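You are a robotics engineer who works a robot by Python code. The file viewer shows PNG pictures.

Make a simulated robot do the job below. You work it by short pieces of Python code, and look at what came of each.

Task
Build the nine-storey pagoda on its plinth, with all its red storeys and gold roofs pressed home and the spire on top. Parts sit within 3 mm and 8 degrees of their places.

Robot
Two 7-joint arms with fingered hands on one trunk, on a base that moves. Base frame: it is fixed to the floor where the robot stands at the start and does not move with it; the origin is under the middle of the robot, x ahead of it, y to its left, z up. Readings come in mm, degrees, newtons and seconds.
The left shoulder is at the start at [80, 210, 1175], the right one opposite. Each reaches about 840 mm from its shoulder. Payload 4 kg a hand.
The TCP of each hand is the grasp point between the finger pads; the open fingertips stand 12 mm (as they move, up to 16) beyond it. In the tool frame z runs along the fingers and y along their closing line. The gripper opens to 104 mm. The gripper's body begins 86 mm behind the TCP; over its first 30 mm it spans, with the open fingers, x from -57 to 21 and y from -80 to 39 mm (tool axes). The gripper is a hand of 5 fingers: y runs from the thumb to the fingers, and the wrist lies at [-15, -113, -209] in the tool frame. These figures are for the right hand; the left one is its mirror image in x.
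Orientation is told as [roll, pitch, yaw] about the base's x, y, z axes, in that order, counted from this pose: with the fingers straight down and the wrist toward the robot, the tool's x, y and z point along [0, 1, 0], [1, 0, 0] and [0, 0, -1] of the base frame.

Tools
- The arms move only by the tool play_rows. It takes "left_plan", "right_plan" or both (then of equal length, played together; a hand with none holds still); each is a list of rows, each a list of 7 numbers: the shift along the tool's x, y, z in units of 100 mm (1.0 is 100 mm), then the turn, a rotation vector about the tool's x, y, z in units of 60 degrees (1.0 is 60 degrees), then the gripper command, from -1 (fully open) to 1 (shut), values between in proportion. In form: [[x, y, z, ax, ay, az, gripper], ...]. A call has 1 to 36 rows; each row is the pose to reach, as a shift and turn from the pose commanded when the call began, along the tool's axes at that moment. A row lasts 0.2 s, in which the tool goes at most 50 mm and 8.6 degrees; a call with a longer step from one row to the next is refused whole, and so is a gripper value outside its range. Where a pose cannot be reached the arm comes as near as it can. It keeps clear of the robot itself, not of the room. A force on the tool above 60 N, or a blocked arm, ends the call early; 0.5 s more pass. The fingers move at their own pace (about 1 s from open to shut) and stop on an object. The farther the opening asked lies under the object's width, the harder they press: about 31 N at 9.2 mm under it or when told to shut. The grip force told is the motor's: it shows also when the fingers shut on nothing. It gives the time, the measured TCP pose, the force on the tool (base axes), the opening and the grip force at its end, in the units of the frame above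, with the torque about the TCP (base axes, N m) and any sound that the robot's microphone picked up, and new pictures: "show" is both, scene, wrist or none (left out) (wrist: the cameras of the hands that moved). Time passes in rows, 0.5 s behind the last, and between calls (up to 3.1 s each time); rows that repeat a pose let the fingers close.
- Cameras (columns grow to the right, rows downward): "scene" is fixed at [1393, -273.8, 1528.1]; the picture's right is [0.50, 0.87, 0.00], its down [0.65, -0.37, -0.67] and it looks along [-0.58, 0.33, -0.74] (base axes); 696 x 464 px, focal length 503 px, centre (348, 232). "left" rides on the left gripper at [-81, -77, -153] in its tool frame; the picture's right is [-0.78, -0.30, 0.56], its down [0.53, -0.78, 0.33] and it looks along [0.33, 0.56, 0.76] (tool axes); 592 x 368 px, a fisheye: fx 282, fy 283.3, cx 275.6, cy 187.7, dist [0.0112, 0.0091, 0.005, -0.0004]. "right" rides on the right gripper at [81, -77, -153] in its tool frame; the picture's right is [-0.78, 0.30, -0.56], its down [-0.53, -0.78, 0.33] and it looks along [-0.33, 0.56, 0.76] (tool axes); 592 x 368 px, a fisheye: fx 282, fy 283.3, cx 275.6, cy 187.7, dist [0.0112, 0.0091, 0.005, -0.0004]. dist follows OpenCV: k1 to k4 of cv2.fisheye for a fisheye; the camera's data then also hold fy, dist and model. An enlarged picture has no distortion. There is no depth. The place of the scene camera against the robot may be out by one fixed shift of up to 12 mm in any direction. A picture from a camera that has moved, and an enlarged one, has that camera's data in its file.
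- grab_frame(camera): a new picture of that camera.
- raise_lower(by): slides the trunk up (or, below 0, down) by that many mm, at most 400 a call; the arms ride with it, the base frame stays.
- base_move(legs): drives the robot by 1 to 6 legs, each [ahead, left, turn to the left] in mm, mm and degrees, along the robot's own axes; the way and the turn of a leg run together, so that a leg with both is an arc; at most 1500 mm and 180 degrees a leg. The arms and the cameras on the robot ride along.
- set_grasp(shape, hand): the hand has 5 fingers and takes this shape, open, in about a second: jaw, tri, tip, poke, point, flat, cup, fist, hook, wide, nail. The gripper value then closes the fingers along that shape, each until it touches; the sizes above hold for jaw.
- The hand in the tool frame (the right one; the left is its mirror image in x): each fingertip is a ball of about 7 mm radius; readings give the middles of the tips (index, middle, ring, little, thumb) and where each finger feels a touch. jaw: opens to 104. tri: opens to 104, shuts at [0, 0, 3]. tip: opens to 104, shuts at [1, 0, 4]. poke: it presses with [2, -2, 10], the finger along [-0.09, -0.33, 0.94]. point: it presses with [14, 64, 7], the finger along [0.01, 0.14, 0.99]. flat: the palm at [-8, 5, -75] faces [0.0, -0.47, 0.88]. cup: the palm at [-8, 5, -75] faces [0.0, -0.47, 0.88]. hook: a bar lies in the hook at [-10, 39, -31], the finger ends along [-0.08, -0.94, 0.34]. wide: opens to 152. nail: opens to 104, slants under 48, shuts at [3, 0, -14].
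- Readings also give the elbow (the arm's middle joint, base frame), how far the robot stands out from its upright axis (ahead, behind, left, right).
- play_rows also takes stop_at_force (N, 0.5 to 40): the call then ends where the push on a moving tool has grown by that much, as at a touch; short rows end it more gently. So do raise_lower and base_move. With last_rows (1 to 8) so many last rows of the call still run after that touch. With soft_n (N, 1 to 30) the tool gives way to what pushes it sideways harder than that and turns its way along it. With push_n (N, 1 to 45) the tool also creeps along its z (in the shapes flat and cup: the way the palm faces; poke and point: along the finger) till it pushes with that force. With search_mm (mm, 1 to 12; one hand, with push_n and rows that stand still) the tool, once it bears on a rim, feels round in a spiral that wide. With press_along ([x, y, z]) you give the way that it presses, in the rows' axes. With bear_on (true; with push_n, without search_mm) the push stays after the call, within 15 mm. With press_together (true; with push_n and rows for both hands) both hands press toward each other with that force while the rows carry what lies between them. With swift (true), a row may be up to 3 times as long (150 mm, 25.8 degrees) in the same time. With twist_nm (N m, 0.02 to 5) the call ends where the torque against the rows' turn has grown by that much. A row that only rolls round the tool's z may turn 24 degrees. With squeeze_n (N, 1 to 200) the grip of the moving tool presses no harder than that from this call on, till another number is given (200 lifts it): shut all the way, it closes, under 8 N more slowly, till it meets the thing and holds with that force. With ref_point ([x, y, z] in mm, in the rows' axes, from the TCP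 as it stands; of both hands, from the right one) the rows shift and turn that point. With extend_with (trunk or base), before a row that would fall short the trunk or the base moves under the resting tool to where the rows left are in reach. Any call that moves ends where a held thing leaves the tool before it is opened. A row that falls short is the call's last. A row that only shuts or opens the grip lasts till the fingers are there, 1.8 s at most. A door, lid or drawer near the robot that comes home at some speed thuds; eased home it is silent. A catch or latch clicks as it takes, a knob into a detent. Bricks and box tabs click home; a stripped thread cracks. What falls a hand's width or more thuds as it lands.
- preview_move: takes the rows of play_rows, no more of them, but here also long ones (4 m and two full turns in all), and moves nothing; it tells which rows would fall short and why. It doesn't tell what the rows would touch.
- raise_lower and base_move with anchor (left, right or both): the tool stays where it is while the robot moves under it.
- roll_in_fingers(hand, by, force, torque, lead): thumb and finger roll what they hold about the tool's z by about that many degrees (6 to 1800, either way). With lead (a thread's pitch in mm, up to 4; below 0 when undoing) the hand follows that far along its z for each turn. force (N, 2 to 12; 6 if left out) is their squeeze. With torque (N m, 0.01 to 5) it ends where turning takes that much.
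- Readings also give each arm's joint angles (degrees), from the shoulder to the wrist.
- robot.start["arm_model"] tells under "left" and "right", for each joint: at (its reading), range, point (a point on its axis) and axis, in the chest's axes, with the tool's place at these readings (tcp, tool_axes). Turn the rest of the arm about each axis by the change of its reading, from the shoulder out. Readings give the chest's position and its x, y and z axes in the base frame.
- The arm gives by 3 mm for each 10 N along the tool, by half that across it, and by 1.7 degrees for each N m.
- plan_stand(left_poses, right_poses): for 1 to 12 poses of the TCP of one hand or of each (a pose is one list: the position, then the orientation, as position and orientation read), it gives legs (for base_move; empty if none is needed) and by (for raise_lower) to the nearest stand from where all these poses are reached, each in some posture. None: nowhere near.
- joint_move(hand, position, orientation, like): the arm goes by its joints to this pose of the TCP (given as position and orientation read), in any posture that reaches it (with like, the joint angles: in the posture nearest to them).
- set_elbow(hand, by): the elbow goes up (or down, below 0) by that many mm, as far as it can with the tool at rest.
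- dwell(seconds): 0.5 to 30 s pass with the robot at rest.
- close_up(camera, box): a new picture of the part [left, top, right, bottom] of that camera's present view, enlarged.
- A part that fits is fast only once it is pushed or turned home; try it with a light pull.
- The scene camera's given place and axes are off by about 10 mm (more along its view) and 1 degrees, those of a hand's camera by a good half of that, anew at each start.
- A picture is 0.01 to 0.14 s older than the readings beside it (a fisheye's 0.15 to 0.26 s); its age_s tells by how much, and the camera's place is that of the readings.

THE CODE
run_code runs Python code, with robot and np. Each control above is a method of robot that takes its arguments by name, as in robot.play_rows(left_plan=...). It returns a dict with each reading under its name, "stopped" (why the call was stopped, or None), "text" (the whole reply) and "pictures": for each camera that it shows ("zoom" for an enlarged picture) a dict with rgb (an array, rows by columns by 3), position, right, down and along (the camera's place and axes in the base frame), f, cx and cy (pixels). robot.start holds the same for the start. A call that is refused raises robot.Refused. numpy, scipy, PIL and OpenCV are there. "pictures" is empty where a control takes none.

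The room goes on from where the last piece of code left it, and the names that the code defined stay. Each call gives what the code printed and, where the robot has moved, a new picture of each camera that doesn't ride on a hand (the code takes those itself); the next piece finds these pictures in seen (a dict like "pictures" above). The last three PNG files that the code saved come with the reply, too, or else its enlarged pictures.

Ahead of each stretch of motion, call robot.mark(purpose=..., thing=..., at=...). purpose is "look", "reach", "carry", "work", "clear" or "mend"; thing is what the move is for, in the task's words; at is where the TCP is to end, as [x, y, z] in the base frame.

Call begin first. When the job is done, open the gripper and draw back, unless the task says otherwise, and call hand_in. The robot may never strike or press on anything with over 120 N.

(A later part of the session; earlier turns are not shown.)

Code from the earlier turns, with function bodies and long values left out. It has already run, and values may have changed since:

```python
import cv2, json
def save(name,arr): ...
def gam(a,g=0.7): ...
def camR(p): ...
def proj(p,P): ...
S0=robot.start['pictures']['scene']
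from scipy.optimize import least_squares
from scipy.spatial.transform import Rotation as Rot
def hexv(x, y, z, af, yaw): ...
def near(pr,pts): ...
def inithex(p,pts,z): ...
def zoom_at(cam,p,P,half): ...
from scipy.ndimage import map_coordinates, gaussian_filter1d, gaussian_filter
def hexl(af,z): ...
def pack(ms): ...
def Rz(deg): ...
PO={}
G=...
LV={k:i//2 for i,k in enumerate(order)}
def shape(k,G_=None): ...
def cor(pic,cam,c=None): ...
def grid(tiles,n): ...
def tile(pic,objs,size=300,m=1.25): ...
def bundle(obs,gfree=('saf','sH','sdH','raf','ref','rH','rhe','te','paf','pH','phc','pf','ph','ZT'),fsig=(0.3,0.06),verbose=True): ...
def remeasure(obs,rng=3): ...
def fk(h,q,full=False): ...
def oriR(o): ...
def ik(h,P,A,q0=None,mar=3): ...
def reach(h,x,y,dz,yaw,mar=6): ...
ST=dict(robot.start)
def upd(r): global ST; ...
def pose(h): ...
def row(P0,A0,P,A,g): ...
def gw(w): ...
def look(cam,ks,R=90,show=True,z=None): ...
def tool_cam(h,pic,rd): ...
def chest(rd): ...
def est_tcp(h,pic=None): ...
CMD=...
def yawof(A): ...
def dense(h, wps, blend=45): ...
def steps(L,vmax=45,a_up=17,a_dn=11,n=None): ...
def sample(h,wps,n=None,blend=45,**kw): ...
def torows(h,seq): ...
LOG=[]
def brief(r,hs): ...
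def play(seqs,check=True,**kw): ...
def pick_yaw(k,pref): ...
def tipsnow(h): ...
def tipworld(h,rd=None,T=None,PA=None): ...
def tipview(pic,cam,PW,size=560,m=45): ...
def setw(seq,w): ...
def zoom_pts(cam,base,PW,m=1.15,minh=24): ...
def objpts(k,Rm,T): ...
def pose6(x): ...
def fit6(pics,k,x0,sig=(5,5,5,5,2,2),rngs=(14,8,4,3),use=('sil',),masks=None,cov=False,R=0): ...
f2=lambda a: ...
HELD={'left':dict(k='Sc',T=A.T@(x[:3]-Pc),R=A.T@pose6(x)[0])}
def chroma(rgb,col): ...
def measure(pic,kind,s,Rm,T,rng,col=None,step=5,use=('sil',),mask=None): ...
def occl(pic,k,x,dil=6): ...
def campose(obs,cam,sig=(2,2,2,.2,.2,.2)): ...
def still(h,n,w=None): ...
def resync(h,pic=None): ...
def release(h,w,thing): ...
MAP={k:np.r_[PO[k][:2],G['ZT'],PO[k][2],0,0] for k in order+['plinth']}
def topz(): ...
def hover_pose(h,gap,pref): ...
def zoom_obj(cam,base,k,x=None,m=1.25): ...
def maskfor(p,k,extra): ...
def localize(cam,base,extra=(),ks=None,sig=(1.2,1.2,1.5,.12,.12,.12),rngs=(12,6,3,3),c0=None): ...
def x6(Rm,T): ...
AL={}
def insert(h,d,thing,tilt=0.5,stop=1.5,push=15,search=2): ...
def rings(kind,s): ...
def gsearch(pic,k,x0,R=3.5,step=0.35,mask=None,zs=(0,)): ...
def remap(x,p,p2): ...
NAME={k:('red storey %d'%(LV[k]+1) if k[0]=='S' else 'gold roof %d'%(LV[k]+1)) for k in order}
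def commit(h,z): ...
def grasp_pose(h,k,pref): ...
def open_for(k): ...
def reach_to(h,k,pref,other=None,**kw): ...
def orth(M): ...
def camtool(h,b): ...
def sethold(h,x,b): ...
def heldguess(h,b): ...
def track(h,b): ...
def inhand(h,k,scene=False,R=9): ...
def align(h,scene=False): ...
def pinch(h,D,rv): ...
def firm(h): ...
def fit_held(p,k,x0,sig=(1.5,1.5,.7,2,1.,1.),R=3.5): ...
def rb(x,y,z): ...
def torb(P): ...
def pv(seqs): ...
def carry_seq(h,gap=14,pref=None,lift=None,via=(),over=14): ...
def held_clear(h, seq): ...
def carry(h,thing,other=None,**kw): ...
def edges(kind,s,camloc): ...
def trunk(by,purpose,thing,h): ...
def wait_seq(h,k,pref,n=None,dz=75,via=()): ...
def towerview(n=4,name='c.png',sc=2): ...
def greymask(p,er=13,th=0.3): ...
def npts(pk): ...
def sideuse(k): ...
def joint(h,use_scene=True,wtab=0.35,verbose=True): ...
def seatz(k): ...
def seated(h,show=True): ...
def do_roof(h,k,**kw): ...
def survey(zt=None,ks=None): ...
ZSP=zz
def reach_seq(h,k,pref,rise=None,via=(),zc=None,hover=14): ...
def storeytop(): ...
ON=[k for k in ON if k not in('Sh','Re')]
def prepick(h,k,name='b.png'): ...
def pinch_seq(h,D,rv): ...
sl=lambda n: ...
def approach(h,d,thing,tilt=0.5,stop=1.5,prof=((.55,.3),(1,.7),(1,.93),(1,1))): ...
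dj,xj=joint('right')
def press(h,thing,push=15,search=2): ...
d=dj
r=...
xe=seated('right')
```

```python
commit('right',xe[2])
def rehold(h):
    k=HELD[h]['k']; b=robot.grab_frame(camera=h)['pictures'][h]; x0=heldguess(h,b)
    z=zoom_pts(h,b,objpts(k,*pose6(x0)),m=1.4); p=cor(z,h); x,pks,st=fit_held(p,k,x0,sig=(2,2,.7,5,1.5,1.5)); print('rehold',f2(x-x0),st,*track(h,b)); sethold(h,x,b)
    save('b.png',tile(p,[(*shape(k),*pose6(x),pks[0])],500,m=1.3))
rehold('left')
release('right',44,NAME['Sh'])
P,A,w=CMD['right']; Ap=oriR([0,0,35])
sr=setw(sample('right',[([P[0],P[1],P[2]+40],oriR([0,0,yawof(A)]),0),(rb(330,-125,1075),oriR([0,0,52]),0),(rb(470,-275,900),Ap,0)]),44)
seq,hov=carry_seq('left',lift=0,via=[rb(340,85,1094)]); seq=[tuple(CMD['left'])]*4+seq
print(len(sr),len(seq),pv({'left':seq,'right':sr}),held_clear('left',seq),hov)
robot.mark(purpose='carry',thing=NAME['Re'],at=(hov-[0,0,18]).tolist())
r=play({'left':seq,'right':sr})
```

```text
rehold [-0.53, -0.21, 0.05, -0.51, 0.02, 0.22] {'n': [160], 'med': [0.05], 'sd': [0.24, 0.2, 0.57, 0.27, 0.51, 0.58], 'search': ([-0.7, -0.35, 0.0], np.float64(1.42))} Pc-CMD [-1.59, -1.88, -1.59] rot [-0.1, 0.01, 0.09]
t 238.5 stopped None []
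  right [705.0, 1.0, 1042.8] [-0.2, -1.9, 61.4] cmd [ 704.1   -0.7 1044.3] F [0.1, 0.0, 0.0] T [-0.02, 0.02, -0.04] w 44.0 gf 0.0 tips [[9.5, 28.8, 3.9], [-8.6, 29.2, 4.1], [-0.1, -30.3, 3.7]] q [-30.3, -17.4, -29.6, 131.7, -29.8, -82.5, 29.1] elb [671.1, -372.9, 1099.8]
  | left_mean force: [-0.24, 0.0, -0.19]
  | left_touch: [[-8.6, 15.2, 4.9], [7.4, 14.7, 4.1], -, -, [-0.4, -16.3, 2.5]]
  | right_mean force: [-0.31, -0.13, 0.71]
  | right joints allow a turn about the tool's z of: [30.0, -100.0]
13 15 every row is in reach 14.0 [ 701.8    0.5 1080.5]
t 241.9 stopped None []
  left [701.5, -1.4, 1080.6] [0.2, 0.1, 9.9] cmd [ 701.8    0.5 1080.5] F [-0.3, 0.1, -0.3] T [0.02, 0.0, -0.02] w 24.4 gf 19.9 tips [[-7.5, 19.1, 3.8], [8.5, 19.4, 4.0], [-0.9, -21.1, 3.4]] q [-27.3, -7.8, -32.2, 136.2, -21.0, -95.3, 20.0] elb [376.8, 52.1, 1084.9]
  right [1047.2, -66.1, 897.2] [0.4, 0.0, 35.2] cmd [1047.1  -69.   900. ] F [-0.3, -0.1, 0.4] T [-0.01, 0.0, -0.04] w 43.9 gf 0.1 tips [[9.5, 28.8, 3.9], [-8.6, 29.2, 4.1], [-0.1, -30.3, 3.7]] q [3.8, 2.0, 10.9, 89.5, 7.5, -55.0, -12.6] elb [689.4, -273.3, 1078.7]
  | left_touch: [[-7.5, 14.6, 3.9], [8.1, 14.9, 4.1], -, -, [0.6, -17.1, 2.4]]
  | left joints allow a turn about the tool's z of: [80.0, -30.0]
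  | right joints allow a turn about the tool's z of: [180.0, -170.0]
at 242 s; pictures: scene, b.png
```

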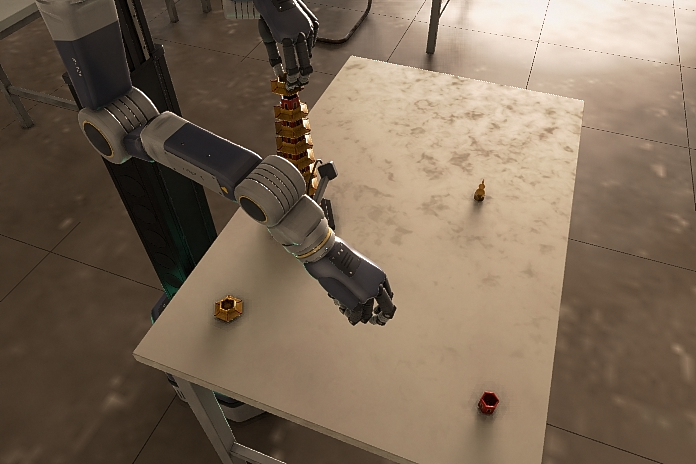

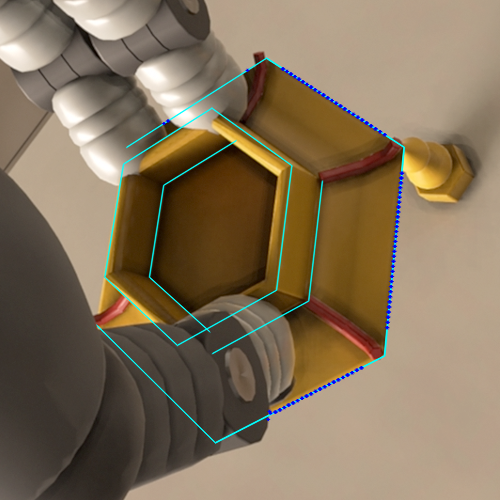

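```python
d=align('left'); dj,xj=joint('left')
```

```text
held [702.15, -1.54, 1055.0, 9.79, -0.63, 0.7] {'n': [160], 'med': [0.1], 'sd': [0.24, 0.18, 0.54, 0.25, 0.51, 0.51], 'search': ([0.0, 0.0, 0.0], np.float64(1.39))} slip [0.01, -0.03, 0.08, -0.08, 0.0, -0.01]
cam corr [-0.83, -1.49, -1.04, 0.03, 0.02, -0.03] sd [0.21, 0.32, 0.42] [('Si', 50, 0.5), ('Rf', 132, 0.2), ('Rb', 55, 0.1)]
by map: dx,dy,gap,dyaw [-0.26, 2.25, 14.72, -0.11] tilt [-0.6, 0.73] Pc-CMD [-0.49, -2.03, -1.12] rot [0.14, 0.17, 0.18]
 scene search ([0.6, 0.3, 0.0], np.float64(1.05))
joint True dx,dy,gap,dyaw [-0.29, 2.06, 14.3, -0.09] tilt [0.01, 0.96] sd [0.18, 0.14, 0.23, 0.33] c [-0.8, -1.28, -0.5, 0.03, -0.04, 0.02] sh [0.84, 1.85] {'held': (160, 0.17), 'hRg': (81, 0.54), 'hRd': (95, 0.94), 'hRi': (109, 0.46), 'hRb': (131, 0.6), 'tSi': (50, 1.11), 'tRf': (132, 0.31), 'Sheld': (102, 0.7), 'SRi': (15, 0.07), 'SRb': (98, 0.37)}
at 242 s; pictures: a.png
```

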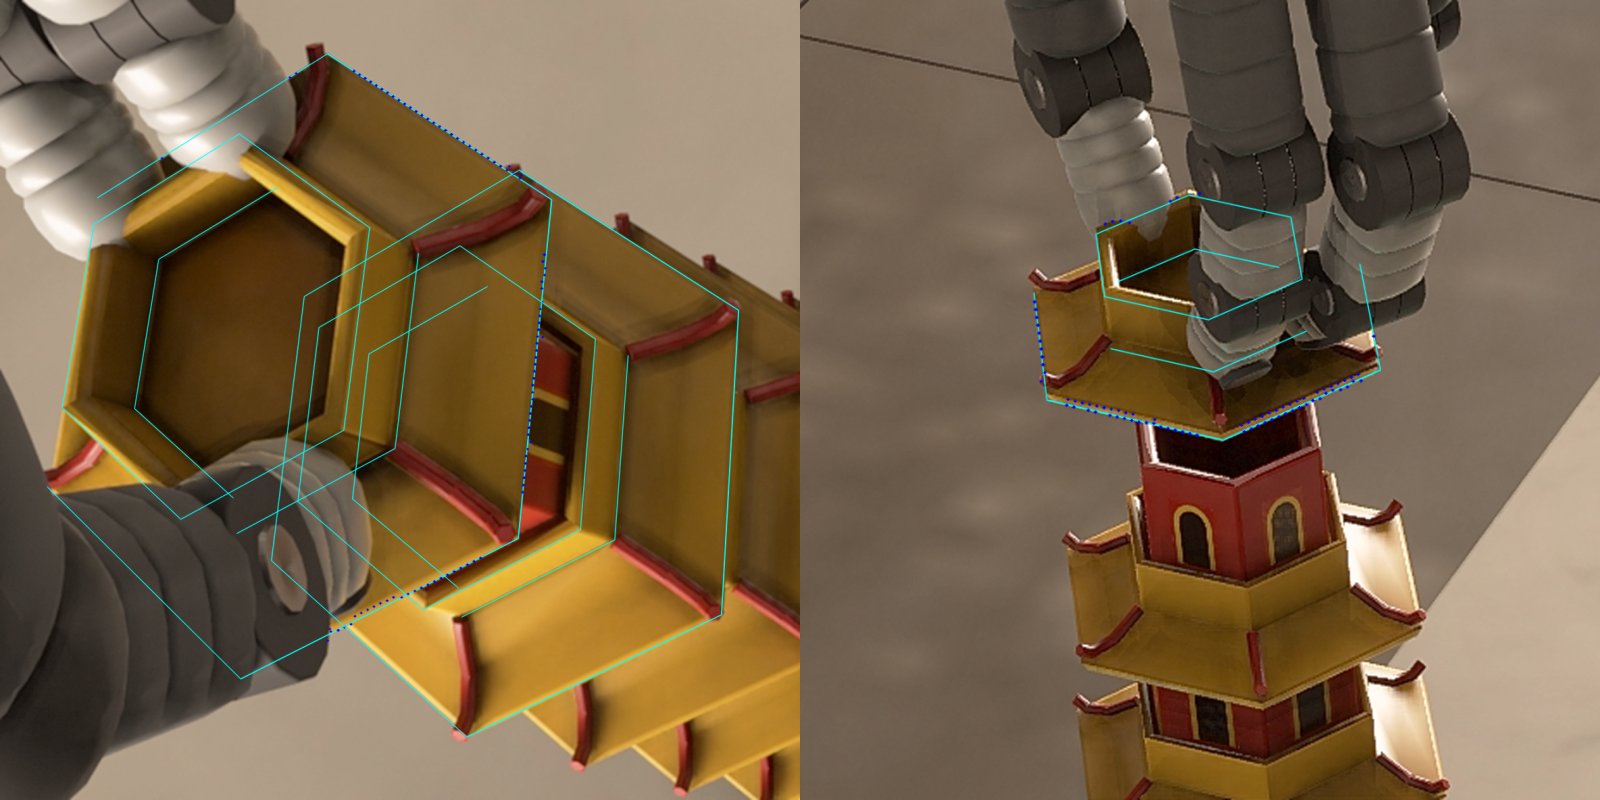

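```python
AL['x']=xj; d=0.7*dj+0.3*d
r=insert('left',d,NAME['Re'],tilt=0.3)
```

```text
t 243.1 stopped None []
  left [701.6, 1.5, 1068.6] [-0.2, -0.2, 10.0] cmd [ 701.4    2.6 1067.5] F [0.1, -0.1, 0.2] T [-0.01, 0.0, -0.02] w 24.4 gf 19.6 tips [[-7.5, 19.1, 3.8], [8.5, 19.4, 4.0], [-0.9, -21.1, 3.4]] q [-26.8, -12.0, -30.6, 135.2, -20.9, -89.6, 19.0] elb [353.1, 47.5, 1091.4]
  | left_touch: [[-8.2, 15.0, 3.4], [8.0, 15.9, 4.0], -, -, [0.6, -16.8, 2.3]]
  | left joints allow a turn about the tool's z of: [80.0, -30.0]
t 245.0 stopped stopped in row 1 (left hand): it sank and bears again, or is held from two sides; the commanded pose is now the measured one [('heard', 'snap')]
  left [702.1, 0.3, 1063.8] [0.3, -1.3, 9.8] cmd [ 701.4    2.6 1067.5] F [-0.3, -0.9, 3.6] T [0.0, 0.09, -0.01] w 25.2 gf 19.9 tips [[-9.5, 18.5, 3.6], [8.5, 19.4, 4.0], [-1.0, -20.9, 3.0]] q [-27.2, -13.7, -30.4, 134.6, -22.3, -86.5, 19.0] elb [346.2, 44.1, 1092.4]
  | left_mean force: [0.3, 0.15, 6.68]
  | left_touch: [[-9.0, 15.4, 2.7], [7.8, 15.7, 4.0], -, -, [-0.6, -16.5, 2.7]]
  | right_mean force: [0.23, 0.06, 0.21]
  | left joints allow a turn about the tool's z of: [80.0, -40.0]
  | the left tool went since the first touch: [2.1, 0.5, -0.4]
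  | heard: snap
  | stopped in row 1 (left hand): it sank and bears again, or is held from two sides; the commanded pose is now the measured one
sank 4.8
at 245 s; pictures: scene
```

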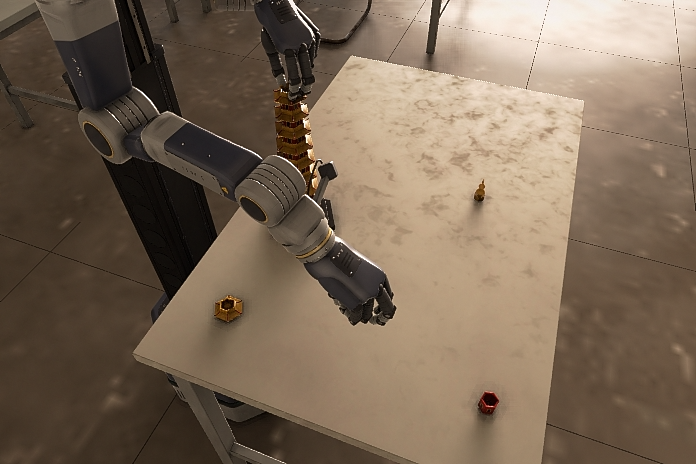

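```python
xe=seated('left')
p=cor(ZSP,'scene'); cv=lambda pts: (np.array(pts,float)+0.5)/4-0.5+[228,112]
top=cv([(346,538),(333,627),(438,697),(565,673),(582,581)]); bot=cv([(307,716),(420,785),(543,762)])
f=lambda q: np.r_[near(proj(p,hexv(q[0],q[1],G['ZT']+q[4],q[2],q[3])),top),near(proj(p,hexv(q[0],q[1],G['ZT'],q[2],q[3])),bot)]
q=least_squares(f,list(inithex(p,top,G['ZT']+12))+[12]); print(q.x,np.abs(q.fun).max()); q=q.x; SPQ=q
for nm,uv,wpx in (('bulb1',(473,548),216),('bulb2',(508,408),162),('tip',(553,240),30),('neck',(495,475),0)):
    u,v=cv([uv])[0]; rr=least_squares(lambda z: proj(p,np.r_[q[:2],G['ZT']+z[0]])[0]-[u,v],[20]); dist=(np.r_[q[:2],G['ZT']+rr.x[0]]-p['position'])@p['along']
    print(nm,'height',rr.x.round(1),'res',rr.fun.round(1),'diam',round(wpx/4*dist/p['f'],1))
print(torb(np.r_[q[:2],0]),(q[3]-39.5+30)%60-30, torb(MAP['Si']),torb(MAP['Rf']))
```

```text
cam corr [-1.76, -0.74, -0.33, -0.06, -0.2, -0.02] sd [0.17, 0.32, 0.45] [('Si', 53, 0.2), ('Rf', 135, 0.5), ('Rb', 61, 0.6)]
seated free [702.66, 0.17, 1043.41, 9.64, -0.02, 0.02] [0.08] | on axis z 1042.97 [0.21] depth -0.93 | TCP [702.47, 0.23, 1063.04] map [703.31, 2.72, 1059.77]
[841.6 382.1  21.7 -16.   11.5] 0.761780769602808
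bulb1 height [18.9] res [-0.4 -0.1] diam 20.0
bulb2 height [36.5] res [0.2 0.1] diam 14.8
tip height [57.2] res [0.2 0.1] diam 2.7
neck height [28.2] res [-0.9 -0.2] diam 0.0
[598.4 203.8   0. ] 4.5237310321435515 [ 704.4 -277.5  726.4] [ 214.9 -264.1  726.4]
at 245 s; pictures: c.png
```

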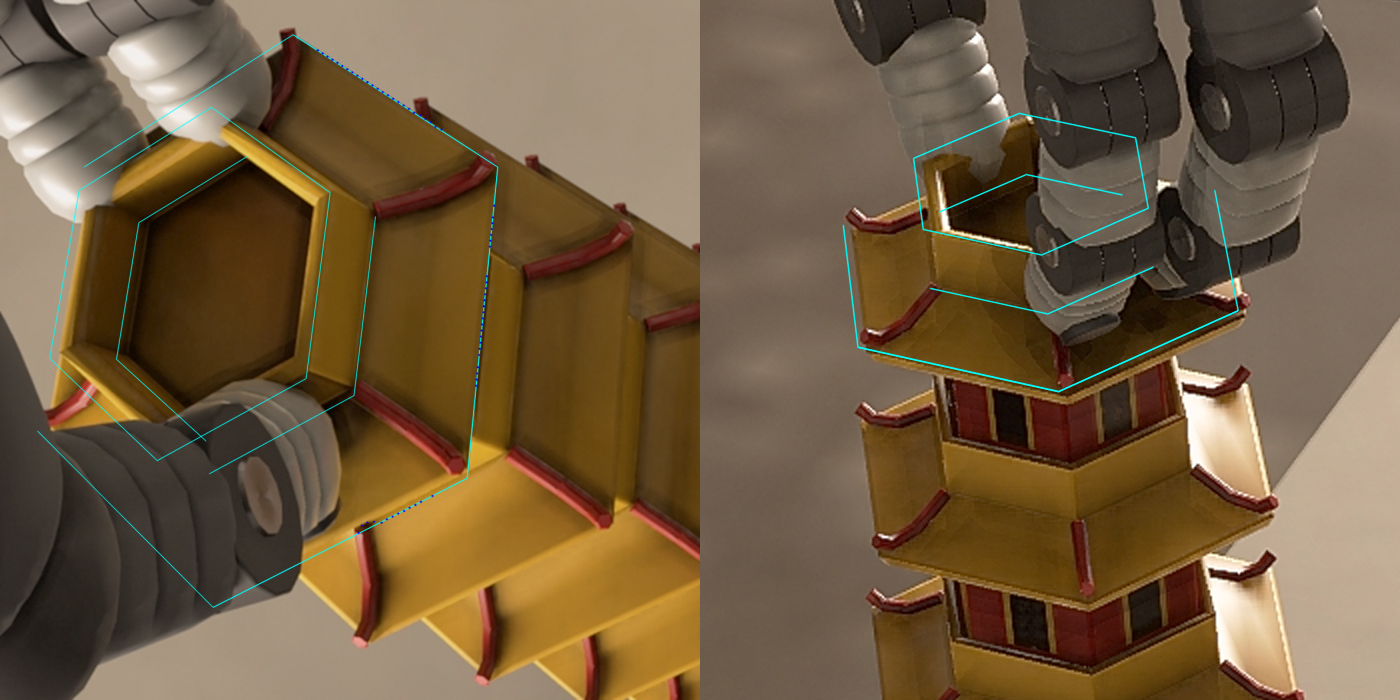

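```python
import inspect
commit('left',xe[2])
release('left',45,NAME['Re'])
print(pose('left')[0], ST['chest position'])
```

```text
t 247.8 stopped None []
  left [701.3, 1.0, 1062.7] [0.3, -1.3, 9.8] cmd [ 703.3    2.7 1059.8] F [0.5, -0.4, -0.7] T [0.04, 0.01, -0.03] w 45.1 gf 0.0 tips [[-9.1, 28.2, 3.2], [8.6, 29.4, 4.6], [-0.5, -31.4, 2.8]] q [-27.2, -14.2, -30.3, 134.7, -22.5, -86.2, 18.9] elb [343.7, 43.5, 1091.9]
  | left_mean force: [-0.3, -0.09, 0.45]
  | right_mean force: [0.1, -0.07, 0.07]
  | left joints allow a turn about the tool's z of: [80.0, -40.0]
[ 701.3    1.  1062.7] [507.8, -158.3, 1379.6]
at 248 s; pictures: scene
```

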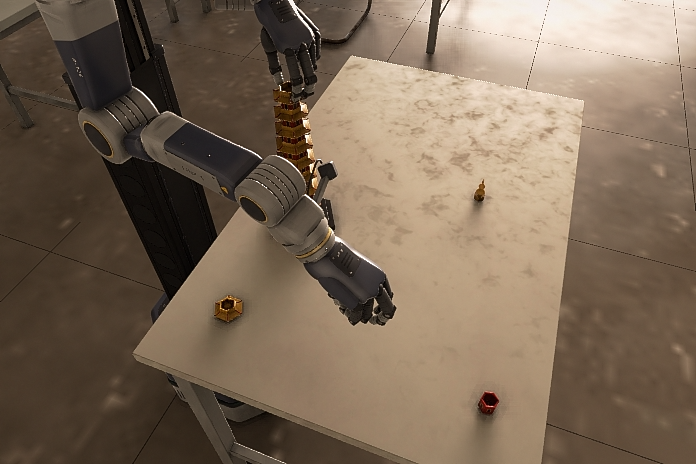

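```python
b=robot.grab_frame(camera='left')['pictures']['left']; print(camtool('left',b)[0], est_tcp('left',b))
z=zoom_at('scene',cor(S0,'scene'),[841.6,382.1,750],22)
im=cv2.resize(gam(z['rgb']),None,fx=2,fy=2,interpolation=cv2.INTER_CUBIC); print(im.shape)
save('a.png',im)
print(shape('Si'),shape('Rf'),PO['Si'],PO['Rf'],LV)
```

```text
[ 702.2    1.  1062. ] [[ 701.3    1.  1062.7]
 [ 700.9   -0.4 1062.9]
 [ 702.     0.6 1061.7]]
(928, 1392, 3)
('S', {'af': np.float64(26.014915718931434), 'H': np.float64(24.65144528299289)}) ('R', {'af': np.float64(27.808233602985034), 'H': np.float64(20.079310181150312), 'ef': np.float64(50.121313712228826), 'he': np.float64(6.307615058527246), 'te': np.float64(0.05471945712283536), 'hc': 7}) [1229.5   78.1   22.5] [ 843.3 -222.9    6.6] {'Sc': 0, 'Ra': 0, 'Sd': 1, 'Rc': 1, 'Sa': 2, 'Rh': 2, 'Sg': 3, 'Rg': 3, 'Sb': 4, 'Rd': 4, 'Se': 5, 'Ri': 5, 'Sf': 6, 'Rb': 6, 'Sh': 7, 'Re': 7, 'Si': 8, 'Rf': 8}
at 248 s; pictures: a.png
```

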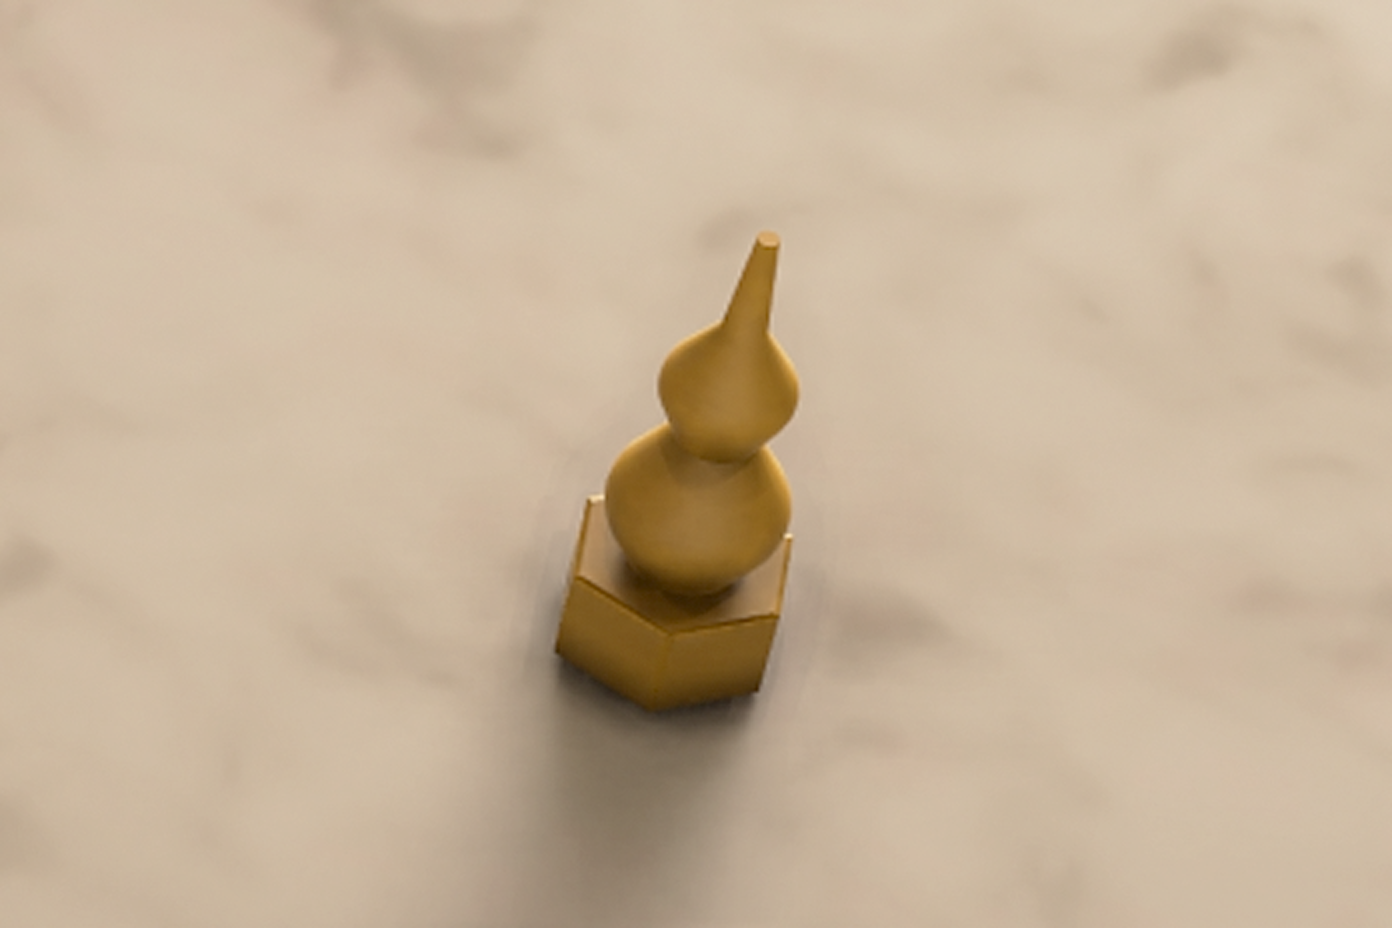

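```python
from scipy.interpolate import PchipInterpolator
CMD['left'][0]=np.array([701.7,0.6,1062.4])
zs_sp=zoom_at('scene',cor(S0,'scene'),[841.6,382.1,750],22); ps=cor(zs_sp,'scene')
def goldedge(p,th=None):
    ch=cv2.GaussianBlur(chroma(p['rgb'],'gold').astype(np.float32),(0,0),1.0)
    return ch
ch=goldedge(ps); print(np.percentile(ch,[5,50,90,97,99]))
m=(ch>0.48).astype(np.uint8); m=cv2.morphologyEx(m,cv2.MORPH_CLOSE,np.ones((5,5),np.uint8))
cs,_=cv2.findContours(m,cv2.RETR_EXTERNAL,cv2.CHAIN_APPROX_NONE); c=max(cs,key=cv2.contourArea)[:,0].astype(float)
# refine to strongest colour gradient along the normal
from scipy.ndimage import gaussian_filter1d as g1
cs_=g1(c,3,axis=0,mode='wrap'); tg=np.gradient(cs_,axis=0); nn=np.c_[tg[:,1],-tg[:,0]]; nn/=np.linalg.norm(nn,axis=1)[:,None]
ts=np.arange(-4,4.01,.25); img=ps['rgb'].astype(float); E=[]
for p,n in zip(cs_[::2],nn[::2]):
    q=p+ts[:,None]*n; prof=np.stack([map_coordinates(img[...,k],[q[:,1],q[:,0]],order=1) for k in range(3)],-1)
    g=np.linalg.norm(g1(prof,3,axis=0,order=1),axis=1); E.append(q[np.argmax(g)])
E=np.array(E); print(len(E))
def rays(p,E):
    d=np.c_[(E[:,0]-p['cx'])/p['f'],(E[:,1]-p['cy'])/p['f'],np.ones(len(E))]@camR(p); return d/np.linalg.norm(d,axis=1)[:,None]
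ZK=np.array([11.5,14,16.5,19,21.5,24,26.5,29,31.5,34,36.5,39,41.5,44,50,57.2])
r0=np.array([5,7.5,9.4,10,9.3,7.5,5,3.8,5,6.8,7.4,6.5,4,2.6,1.9,1.1])
def spsd(p,E,x,rk,af=22.,Hh=11.5,top=57.2,parts=False):
    Rm,T=pose6(x); o=Rm.T@(p['position']-T); d=rays(p,E)@Rm
    t0=-(d[:,:2]@o[:2])/(d[:,:2]**2).sum(1); X=o+d[:,None]*(t0[:,None]+np.arange(-30,30.1,.2))[...,None]
    rho=np.hypot(X[...,0],X[...,1]); zz=X[...,2]; zk=ZK.copy(); zk[-1]=top
    f=PchipInterpolator(zk,rk); zc=np.clip(zz,zk[0],top); sl=f(zc,1)
    s1=np.maximum((rho-f(zc))/np.sqrt(1+sl**2),np.maximum(zz-top,zk[0]-1-zz))
    a=np.radians([0,60,120]); hx=np.abs(X[...,:2]@np.array([np.cos(a),np.sin(a)])).max(-1)-af/2
    s2=np.maximum(hx,np.maximum(zz-Hh,-zz))
    return (s1.min(1),s2.min(1)) if parts else np.minimum(s1,s2).min(1)
def F(v):
    x=np.r_[v[:2],G['ZT'],v[2],0,0]; rk=v[6:]
    return np.r_[spsd(ps,E,x,rk,v[3],v[4],v[5])/0.15,(rk-r0)/1.5,np.diff(rk,3)/2.0]
v=np.r_[841.6,382.1,-16,21.8,11.5,57.2,r0]
r=least_squares(F,v,loss='soft_l1',diff_step=None,x_scale=1.0); v=r.x
print(f2(v[:6])); print(np.c_[ZK,v[6:]].round(1).tolist()); print(np.median(np.abs(r.fun[:len(E)]))*.15)
SPR=v[6:].copy(); SPV=v[:6].copy()
def spdraw(p,x,sc=2,E=None):
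    im=cv2.resize(gam(p['rgb']),None,fx=sc,fy=sc,interpolation=cv2.INTER_CUBIC); Rm,T=pose6(x)
    tf=lambda P: (((proj(p,T+P@Rm.T)+.5)*sc-.5)*16).astype(np.int32)
    M=np.zeros(im.shape[:2],np.uint8); zk=ZK.copy(); zk[-1]=SPV[5]; f=PchipInterpolator(zk,SPR); a=np.linspace(0,2*np.pi,48)
    for z_ in np.linspace(zk[0],zk[-1],150): cv2.fillConvexPoly(M,tf(np.c_[f(z_)*np.cos(a),f(z_)*np.sin(a),np.full(48,z_)]),1,cv2.LINE_8,4)
    L=im.copy()
    for z_ in (0,SPV[4]): cv2.polylines(L,[tf(hexl(SPV[3],z_))],True,(0,255,255) if z_ else (0,255,0),1,cv2.LINE_AA,4)
    im=np.where(M[...,None]>0,im,L).astype(np.uint8)
    cv2.drawContours(im,cv2.findContours(M,cv2.RETR_EXTERNAL,cv2.CHAIN_APPROX_NONE)[0],-1,(0,255,255),1)
    if E is not None:
        for e in E: cv2.circle(im,tuple((((e+.5)*sc-.5)*16).astype(int).tolist()),20,(0,0,255),-1,cv2.LINE_AA,4)
    return im
save('a.png',spdraw(ps,np.r_[v[:2],G['ZT'],v[2],0,0],E=E[::3])[150:800,400:1000])
```

```text
[0.2 0.2 0.2 0.8 0.8]
285
[841.63, 382.03, -16.21, 21.92, 10.95, 57.42]
[[11.5, 5.0], [14.0, 7.5], [16.5, 9.1], [19.0, 9.8], [21.5, 9.1], [24.0, 7.5], [26.5, 6.0], [29.0, 5.1], [31.5, 5.2], [34.0, 6.7], [36.5, 7.2], [39.0, 5.7], [41.5, 4.1], [44.0, 2.6], [50.0, 1.9], [57.2, 1.2]]
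0.052273396526343774
at 248 s; pictures: a.png
```

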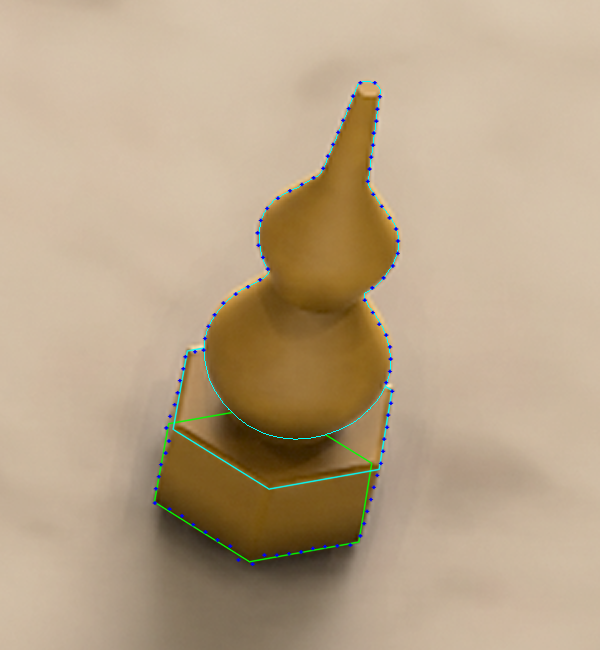

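```python
SPV[3]=22.0; SPV[4]=11.8
MAP['spire']=np.array([841.6,382.05,G['ZT'],43.8,0,0]); 
DT=130
def sp_grasp(x):
    A=oriR([0,0,x[3]]); return np.r_[x[:2],x[2]+19.2+6.9]+A@np.array([0.3,-1.2,0]),A
PgL,AL_=sp_grasp(MAP['spire']); PgR,AR_=grasp_pose('right','Si',25)
print(PgL,PgR,yawof(AR_))
P,A,w=CMD['left']
wl=[([P[0],P[1],P[2]+50],oriR([0,0,yawof(A)]),0),(rb(400,140,P[2]+30),oriR([0,0,25]),0),(PgL+[0,0,16+DT],AL_,0)]
sl=sample('left',wl,a_dn=9); sl=[(p,a,45 if i<3 else 40) for i,(p,a,_) in enumerate(sl)]
sr=setw(sample('right',[(PgR+[0,0,14+DT],AR_,0)],n=len(sl),a_dn=9),44)
print(len(sl)); print(np.array([np.r_[torb(p),yawof(a)] for p,a,w in sl]).round(0))
print(pv({'left':sl,'right':sr}))
```

```text
[840.5 381.4 752.5] [1230.9   78.7  755. ] 22.51857457696599
16
[[ 248.   -2. 1078.   10.]
 [ 256.    6. 1105.   11.]
 [ 286.   34. 1107.   14.]
 [ 316.   62. 1103.   17.]
 [ 346.   90. 1099.   20.]
 [ 377.  118. 1095.   23.]
 [ 409.  140. 1080.   26.]
 [ 438.  152. 1055.   29.]
 [ 467.  162. 1026.   31.]
 [ 496.  171.  998.   34.]
 [ 525.  181.  969.   37.]
 [ 551.  189.  944.   39.]
 [ 571.  196.  924.   41.]
 [ 586.  200.  910.   43.]
 [ 594.  203.  901.   44.]
 [ 597.  204.  898.   44.]]
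every row is in reach
at 248 s; pictures: scene
```

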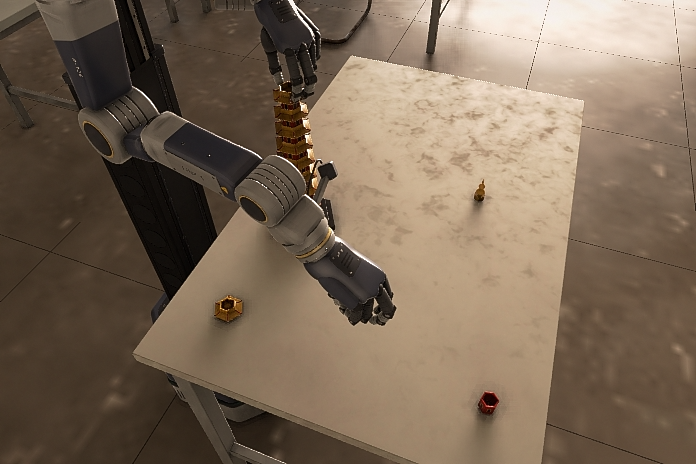

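```python
robot.mark(purpose='reach',thing='red storey 9 and spire',at=PgR.tolist())
r=play({'left':sl,'right':sr}); print(r['chest position'])
```

```text
t 251.9 stopped None []
  left [840.9, 382.9, 898.3] [-0.1, 0.0, 43.6] cmd [840.5 381.4 898.5] F [1.3, -0.6, 0.8] T [0.01, 0.0, 0.03] w 40.8 gf 0.1 tips [[-7.6, 27.0, 4.7], [7.8, 26.8, 3.6], [0.3, -28.1, 2.4]] q [1.5, 24.1, -2.0, 64.2, -2.5, -51.3, 5.7] elb [509.7, 121.5, 1100.3]
  right [1231.3, 83.6, 896.6] [0.4, -0.2, 22.9] cmd [1230.9   78.7  899. ] F [-0.2, 0.3, -0.2] T [0.04, -0.04, -0.01] w 43.9 gf 0.0 tips [[9.5, 28.8, 3.9], [-8.6, 29.2, 4.1], [-0.1, -30.3, 3.7]] q [3.8, 52.8, 8.6, 19.1, -16.9, -35.1, 16.2] elb [883.0, -136.4, 1180.5]
  | left joints allow a turn about the tool's z of: [80.0, -90.0]
  | right joints allow a turn about the tool's z of: [20.0, -30.0]
[509.1, -155.8, 1379.8]
at 252 s; pictures: scene
```

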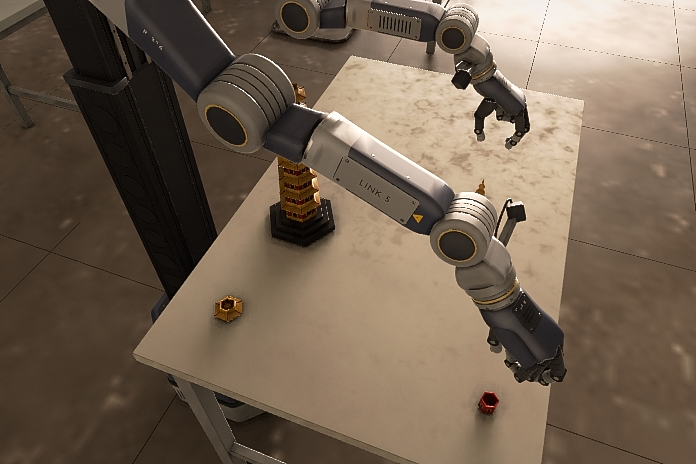

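```python
def sp_prof():
    zk=ZK.copy(); zk[-1]=SPV[5]; return PchipInterpolator(zk,SPR),zk
def sp_inside(X,tol=0.15):
    f,zk=sp_prof(); rho=np.hypot(X[...,0],X[...,1]); zz=X[...,2]
    a=np.radians([0,60,120]); hx=np.abs(X[...,:2]@np.array([np.cos(a),np.sin(a)])).max(-1)-SPV[3]/2
    return ((rho<f(np.clip(zz,zk[0],zk[-1]))-tol)&(zz>zk[0])&(zz<zk[-1]))|((hx<-tol)&(zz>tol)&(zz<SPV[4]-tol))
def sp_model(o,step=1.0):
    # visible edge points (part frame), their tangents and a tag
    f,zk=sp_prof(); P=[];Tn=[];tag=[]; rho=np.hypot(*o[:2]); ph=np.arctan2(o[1],o[0])
    zz=np.arange(zk[0]+.5,zk[-1]-.3,0.02); c=(f(zz)+f(zz,1)*(o[2]-zz))/rho
    for sg in (1,-1):
        a=ph+sg*np.arccos(np.clip(c,-1,1)); X=np.c_[f(zz)*np.cos(a),f(zz)*np.sin(a),zz]; last=None
        for i in np.where(np.abs(c)<1)[0]:
            if last is not None and np.linalg.norm(X[i]-last)<step: continue
            last=X[i]; n=np.array([np.cos(a[i]),np.sin(a[i]),-f(zz[i],1)]); t=np.cross(n,o-X[i]); P.append(X[i]); Tn.append(t/np.linalg.norm(t)); tag.append('L')
    top=hexl(SPV[3],SPV[4]); bot=hexl(SPV[3],0); fr=[]
    for i in range(6):
        j=(i+1)%6; mid=(bot[i]+bot[j])/2; fr.append(mid[:2]@(o[:2]-mid[:2])>0)
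    for i in range(6):
        j=(i+1)%6; L=[(top[i],top[j],'Tf' if fr[i] else 'Tb')]
        if fr[i]: L.append((bot[i],bot[j],'B'))
        if fr[i]!=fr[i-1]: L.append((bot[i],top[i],'V'))
        for a,b,g in L:
            for t in np.linspace(.15,.85,int(9/step)): P.append(a+(b-a)*t); Tn.append((b-a)/np.linalg.norm(b-a)); tag.append(g)
    P=np.array(P);Tn=np.array(Tn);tag=np.array(tag); d=o-P; d/=np.linalg.norm(d,axis=1)[:,None]
    vis=~sp_inside(P[:,None]+d[:,None]*np.arange(.5,60,.4)[None,:,None]).any(1)
    return P[vis],Tn[vis],tag[vis]
def sp_pts(x):
    Rm,T=pose6(x); return T+np.vstack([hexl(22,0),hexl(22,12),hexl(18,19),hexl(13,37),[[0,0,58]]])@Rm.T
def sp_img(p,x,P,Tn):
    Rm,T=pose6(x); uv=proj(p,T+P@Rm.T); t=proj(p,T+(P+Tn*.1)@Rm.T)-uv; t/=np.linalg.norm(t,axis=1)[:,None]; return uv,np.c_[t[:,1],-t[:,0]]
def sp_measure(p,x,rng,mask=None,tags=None,gmin=3):
    Rm,T=pose6(x); P,Tn,tag=sp_model(Rm.T@(p['position']-T)); uv,N=sp_img(p,x,P,Tn); img=p['rgb'].astype(float); H,W=img.shape[:2]
    ts=np.arange(-rng-4,rng+4.01,.5); keep=[];E=[]
    for i,(q,n) in enumerate(zip(uv,N)):
        if tags and tag[i] not in tags: continue
        if not(rng+6<q[0]<W-rng-6 and rng+6<q[1]<H-rng-6) or (mask is not None and mask[int(q[1]),int(q[0])]): continue
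        pts=q+ts[None,:,None]*n+np.array([-1.5,-.5,.5,1.5])[:,None,None]*np.array([-n[1],n[0]])
        prof=np.stack([map_coordinates(img[...,c],[pts[...,1],pts[...,0]],order=1).mean(0) for c in range(3)],-1)
        g=np.linalg.norm(g1(prof,1.8,axis=0,order=1),axis=1)*2; j=np.argmax(np.where(np.abs(ts)<=rng,g,-9))
        if g[j]<gmin or not(g[j]>=g[j-1] and g[j]>=g[j+1]): continue
        den=g[j-1]-2*g[j]+g[j+1]; o=.5*(g[j-1]-g[j+1])/den if den<0 else 0
        keep.append(i); E.append(q+n*(ts[j]+.5*o))
    return P[keep],Tn[keep],tag[keep],np.array(E).reshape(-1,2),x[3]
def sp_res(p,x,ob):
    P,Tn,tag,E,y0=ob; P=P.copy();Tn=Tn.copy(); l=tag=='L'; Rr=Rz(y0-x[3]); P[l]=P[l]@Rr.T; Tn[l]=Tn[l]@Rr.T
    uv,N=sp_img(p,x,P,Tn); return ((E-uv)*N).sum(1)
def sp_search(p,x0,R=6,step=.5):
    Rm,T=pose6(x0); P,Tn,tag=sp_model(Rm.T@(p['position']-T)); im=cv2.GaussianBlur(np.log(p['rgb'].astype(np.float32)+25),(0,0),1.5); H,W=im.shape[:2]
    gx=cv2.Sobel(im,cv2.CV_32F,1,0)/8; gy=cv2.Sobel(im,cv2.CV_32F,0,1)/8; _,N=sp_img(p,x0,P,Tn); PW=T+P@Rm.T; best=[]
    for dx in np.arange(-R,R+.01,step):
        for dy in np.arange(-R,R+.01,step):
            uv=proj(p,PW+[dx,dy,0]).round().astype(int); ok=(uv[:,0]>=0)&(uv[:,0]<W)&(uv[:,1]>=0)&(uv[:,1]<H); u,v=uv[ok].T
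            g=np.linalg.norm(gx[v,u]*N[ok,:1]+gy[v,u]*N[ok,1:],axis=1)-0.5*np.linalg.norm(gx[v,u]*N[ok,1:]-gy[v,u]*N[ok,:1],axis=1)
            best.append((np.clip(g,0,.08).sum()/len(P),dx,dy))
    best.sort(reverse=True); x=np.array(x0,float); x[:2]+=best[0][1:]; return x
def sp_fit(pics,x0,sig,rngs=(8,5,3,3),masks=None,tags=None,prior=None):
    x=np.array(x0,float); x0=np.array(x0 if prior is None else prior,float); sig=np.array(sig,float)
    for rng in rngs:
        obs=[sp_measure(p,x,rng,masks[i] if masks else None,tags) for i,p in enumerate(pics)]
        f=lambda x: np.concatenate([sp_res(p,x,o) for p,o in zip(pics,obs)])
        for it in range(3):
            w=.45/np.sqrt(1+(f(x)/max(.8,rng/(2.*(it+1))))**2); r=least_squares(lambda x:np.r_[f(x)*w,(x-x0)/sig],x); x=r.x
    return x,obs,dict(n=[len(o[0]) for o in obs],med=[round(float(np.median(np.abs(sp_res(p,x,o)))),2) for p,o in zip(pics,obs)],sd=np.sqrt(np.diag(np.linalg.inv(r.jac.T@r.jac))).round(2).tolist())
def sp_tile(p,x,ob=None,size=600,m=1.2,extra=()):
    pr=proj(p,sp_pts(x)); c=(pr.max(0)+pr.min(0))/2; half=(pr.max(0)-pr.min(0)).max()/2*m
    sc=size/(2*half); M=np.array([[sc,0,size/2-c[0]*sc],[0,sc,size/2-c[1]*sc]]); im=cv2.warpAffine(gam(p['rgb']),M,(size,size),flags=cv2.INTER_CUBIC)
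    tf=lambda q: tuple(((q*sc+M[:,2])*16).astype(int).tolist()); Rm,T=pose6(x); P,Tn,tag=sp_model(Rm.T@(p['position']-T))
    for a,b in zip(proj(p,T+(P-Tn*.45)@Rm.T),proj(p,T+(P+Tn*.45)@Rm.T)): cv2.line(im,tf(a),tf(b),(0,255,255),1,cv2.LINE_AA,4)
    if ob is not None:
        for e in ob[3]: cv2.circle(im,tf(e),20,(0,0,255),-1,cv2.LINE_AA,4)
    for k in extra:
        kind,s=shape(k); Rm,T=pose6(MAP[k]); pr={n:proj(p,T+v@Rm.T) for n,v in rings(kind,s).items()}
        for e in edges(kind,s,Rm.T@(p['position']-T)): cv2.line(im,tf(pr[e[0]][e[1]]),tf(pr[e[2]][e[3]]),(0,255,0),1,cv2.LINE_AA,4)
    return im
def sp_prepick(name='a.png',sz=.3):
    h='left'; b=robot.grab_frame(camera=h)['pictures'][h]; Pc,A=camtool(h,b)
    p=cor(zoom_pts(h,b,sp_pts(MAP['spire']),m=1.5),h); x1=sp_search(p,MAP['spire'],R=8)
    x,obs,st=sp_fit([p],x1,(5,5,sz,3,.15,.15),masks=[greymask(p)]); Pg,Ag=sp_grasp(x); D=Pg-Pc
    print('spire',f2(x),st,'off map',f2(x-MAP['spire']),'to go',f2(D),*track(h,b))
    save(name,sp_tile(p,x,obs[0],m=1.5)); return D,Rot.from_matrix(Ag@A.T).as_rotvec(),x
DL,rvL,xs_=sp_prepick(); DR,rvR=prepick('right','Si')
```

```text
spire [840.66, 382.3, 726.43, 44.02, 0.05, 0.07] {'n': [181], 'med': [0.51], 'sd': [0.05, 0.11, 0.29, 0.82, 0.13, 0.09]} off map [-0.94, 0.25, 0.06, 0.22, 0.05, 0.07] to go [-0.77, -0.29, -144.35] Pc-CMD [-0.16, 0.54, -1.59] rot [0.04, 0.09, -0.3]
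Si [1227.29, 77.22, 727.2, 22.39, 0.02, 0.01] {'n': [122], 'med': [0.2], 'sd': [0.19, 0.1, 0.57, 0.45, 0.13, 0.14]} seen off map [-2.23, -0.87, 0.83] to go [-2.18, -5.72, -141.24] Pc-CMD [-0.04, 4.85, -1.93] rot [0.49, -0.01, 0.36] tips [[9.5, 28.8, 3.9], [-8.6, 29.2, 4.1], [-0.1, -30.3, 3.7]]
at 252 s; pictures: a.png, b.png
```

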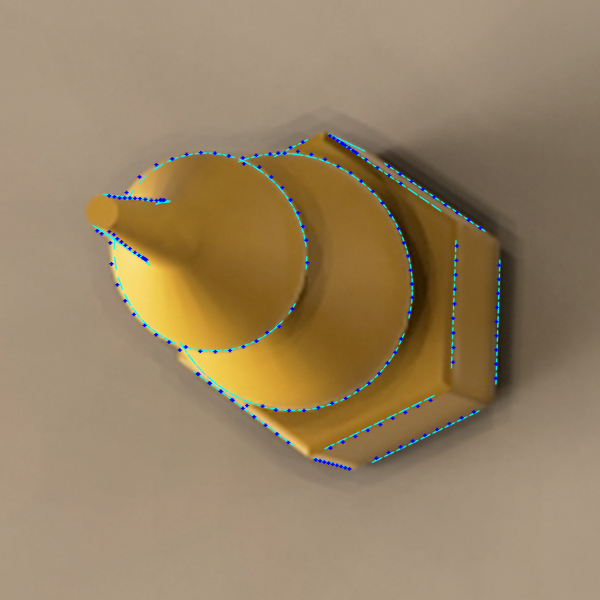

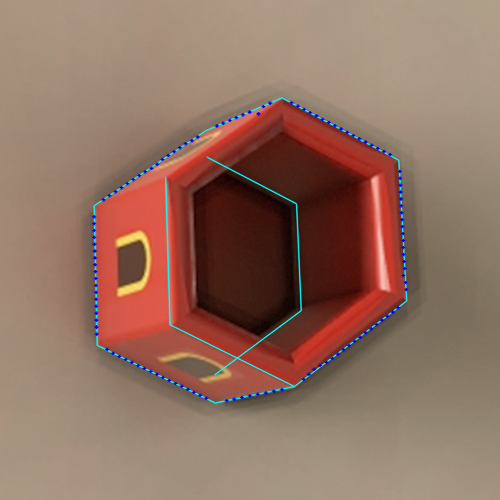

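```python
r=trunk(-127,'reach','red storey 9 and spire','right')
```

```text
t 254.1 stopped None []
  left [839.1, 381.8, 769.9] [-0.1, 0.0, 43.6] cmd [840.5 381.4 771.5] F [0.4, -0.4, 0.2] T [0.01, 0.01, 0.0] w 40.8 gf 0.1 tips [[-7.6, 27.0, 4.7], [7.8, 26.8, 3.6], [0.3, -28.1, 2.4]] q [1.5, 24.1, -2.0, 64.0, -2.5, -51.1, 5.7] elb [513.2, 123.5, 972.1]
  right [1231.0, 82.5, 770.2] [0.4, -0.1, 22.9] cmd [1230.9   78.7  772. ] F [0.1, 0.1, 1.5] T [0.02, 0.02, 0.0] w 43.9 gf 0.0 tips [[9.5, 28.8, 3.9], [-8.6, 29.2, 4.1], [-0.1, -30.3, 3.7]] q [3.6, 52.6, 9.2, 19.4, -17.2, -35.3, 15.9] elb [885.8, -133.8, 1056.1]
chest [508.6, -156.5, 1252.3] [-628.0, 212.0]
at 254 s; pictures: scene
```

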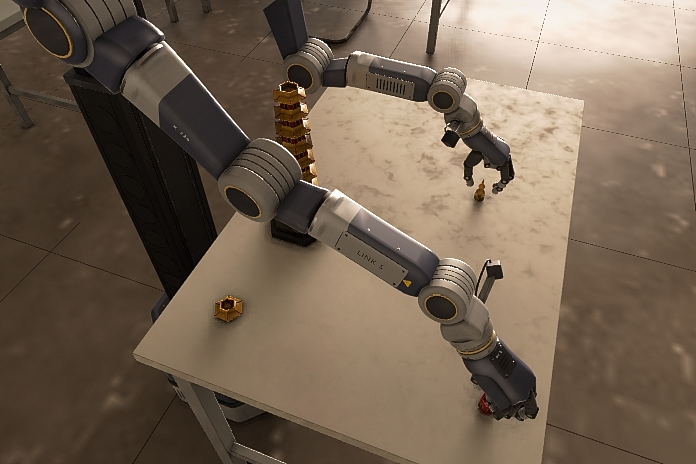

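```python
DL,rvL,xs_=sp_prepick(sz=1.2); DR,rvR=prepick('right','Si'); print(np.degrees(rvL),np.degrees(rvR))
```

```text
spire [840.09, 381.25, 725.94, 44.41, 0.05, -0.01] {'n': [177], 'med': [0.46], 'sd': [0.04, 0.22, 0.4, 0.74, 0.13, 0.08]} off map [-1.51, -0.8, -0.44, 0.61, 0.05, -0.01] to go [-0.8, -2.16, -16.52] Pc-CMD [-0.7, 1.34, -2.91] rot [0.08, 0.05, -0.23]
Si [1227.47, 75.39, 727.69, 22.62, -0.07, 0.06] {'n': [132], 'med': [0.23], 'sd': [0.14, 0.07, 0.25, 0.36, 0.13, 0.14]} seen off map [-2.04, -2.7, 1.31] to go [-1.45, -6.09, -15.61] Pc-CMD [-0.59, 3.38, -0.08] rot [0.44, -0.02, 0.4] tips [[9.5, 28.8, 3.9], [-8.6, 29.2, 4.1], [-0.1, -30.3, 3.7]]
[-0.1 -0.1  0.8] [-0.4  0.  -0.3]
at 254 s; pictures: a.png, b.png
```

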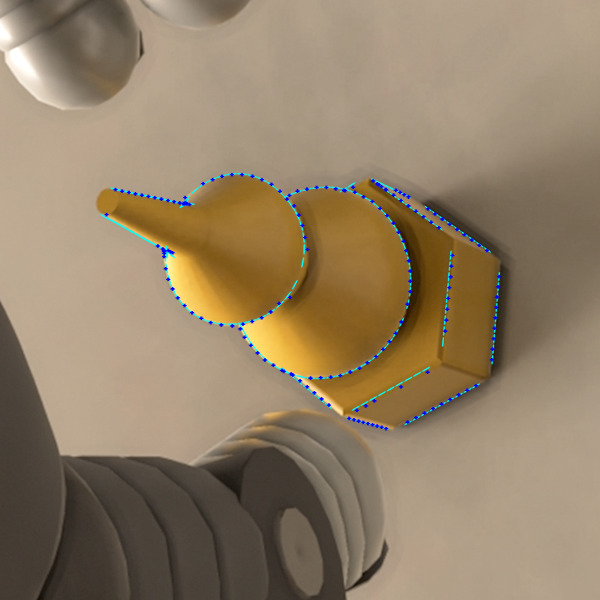

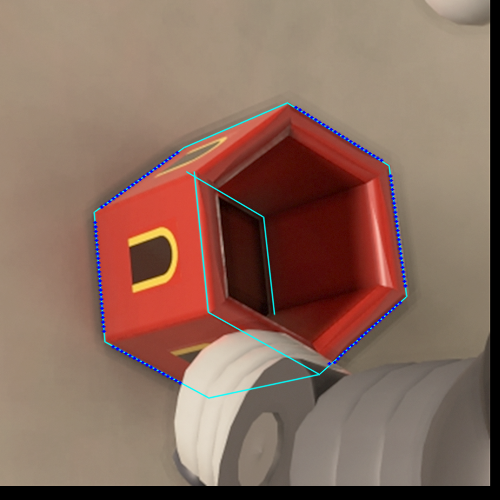

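```python
robot.mark(purpose='reach',thing='red storey 9 and spire',at=(CMD['right'][0]+DR).tolist())
ON.remove('Si')
r=play({'left':pinch_seq('left',DL,rvL),'right':pinch_seq('right',DR,rvR)},squeeze_n=20)
```

```text
t 257.1 stopped None []
  left [840.1, 379.7, 754.0] [-0.5, 0.0, 44.5] cmd [839.7 379.3 755. ] F [-0.7, 0.0, 0.2] T [0.01, 0.0, -0.04] w 11.9 gf 12.0 tips [[-8.0, 10.1, 3.3], [9.4, 8.6, 4.2], [-0.2, -16.8, 3.0]] q [1.1, 23.7, -1.9, 61.5, -3.2, -48.2, 7.4] elb [512.0, 120.2, 967.3]
  right [1229.9, 76.7, 754.7] [0.3, 0.3, 22.4] cmd [1229.5   72.6  756.4] F [-1.1, 0.7, 0.9] T [0.0, 0.0, -0.02] w 18.3 gf 14.0 tips [[8.8, 13.3, 5.2], [-10.4, 14.0, 2.9], [-1.3, -20.1, 3.6]] q [4.5, 53.7, 8.5, 14.3, -18.8, -32.0, 18.2] elb [885.9, -139.4, 1061.7]
  | left_mean force: [0.07, 0.01, 0.4]
  | left_touch: [[-4.8, 5.9, 4.8], [5.9, 5.1, 4.1], -, -, [-0.4, -11.5, 4.5]]
  | right_mean force: [0.08, 0.06, 0.04]
  | right_touch: [[8.6, 10.5, 3.6], [-6.1, 10.3, 3.6], -, -, [-1.3, -14.9, 3.3]]
  | left joints allow a turn about the tool's z of: [80.0, -80.0]
  | right joints allow a turn about the tool's z of: [20.0, -20.0]
at 257 s; pictures: scene
```

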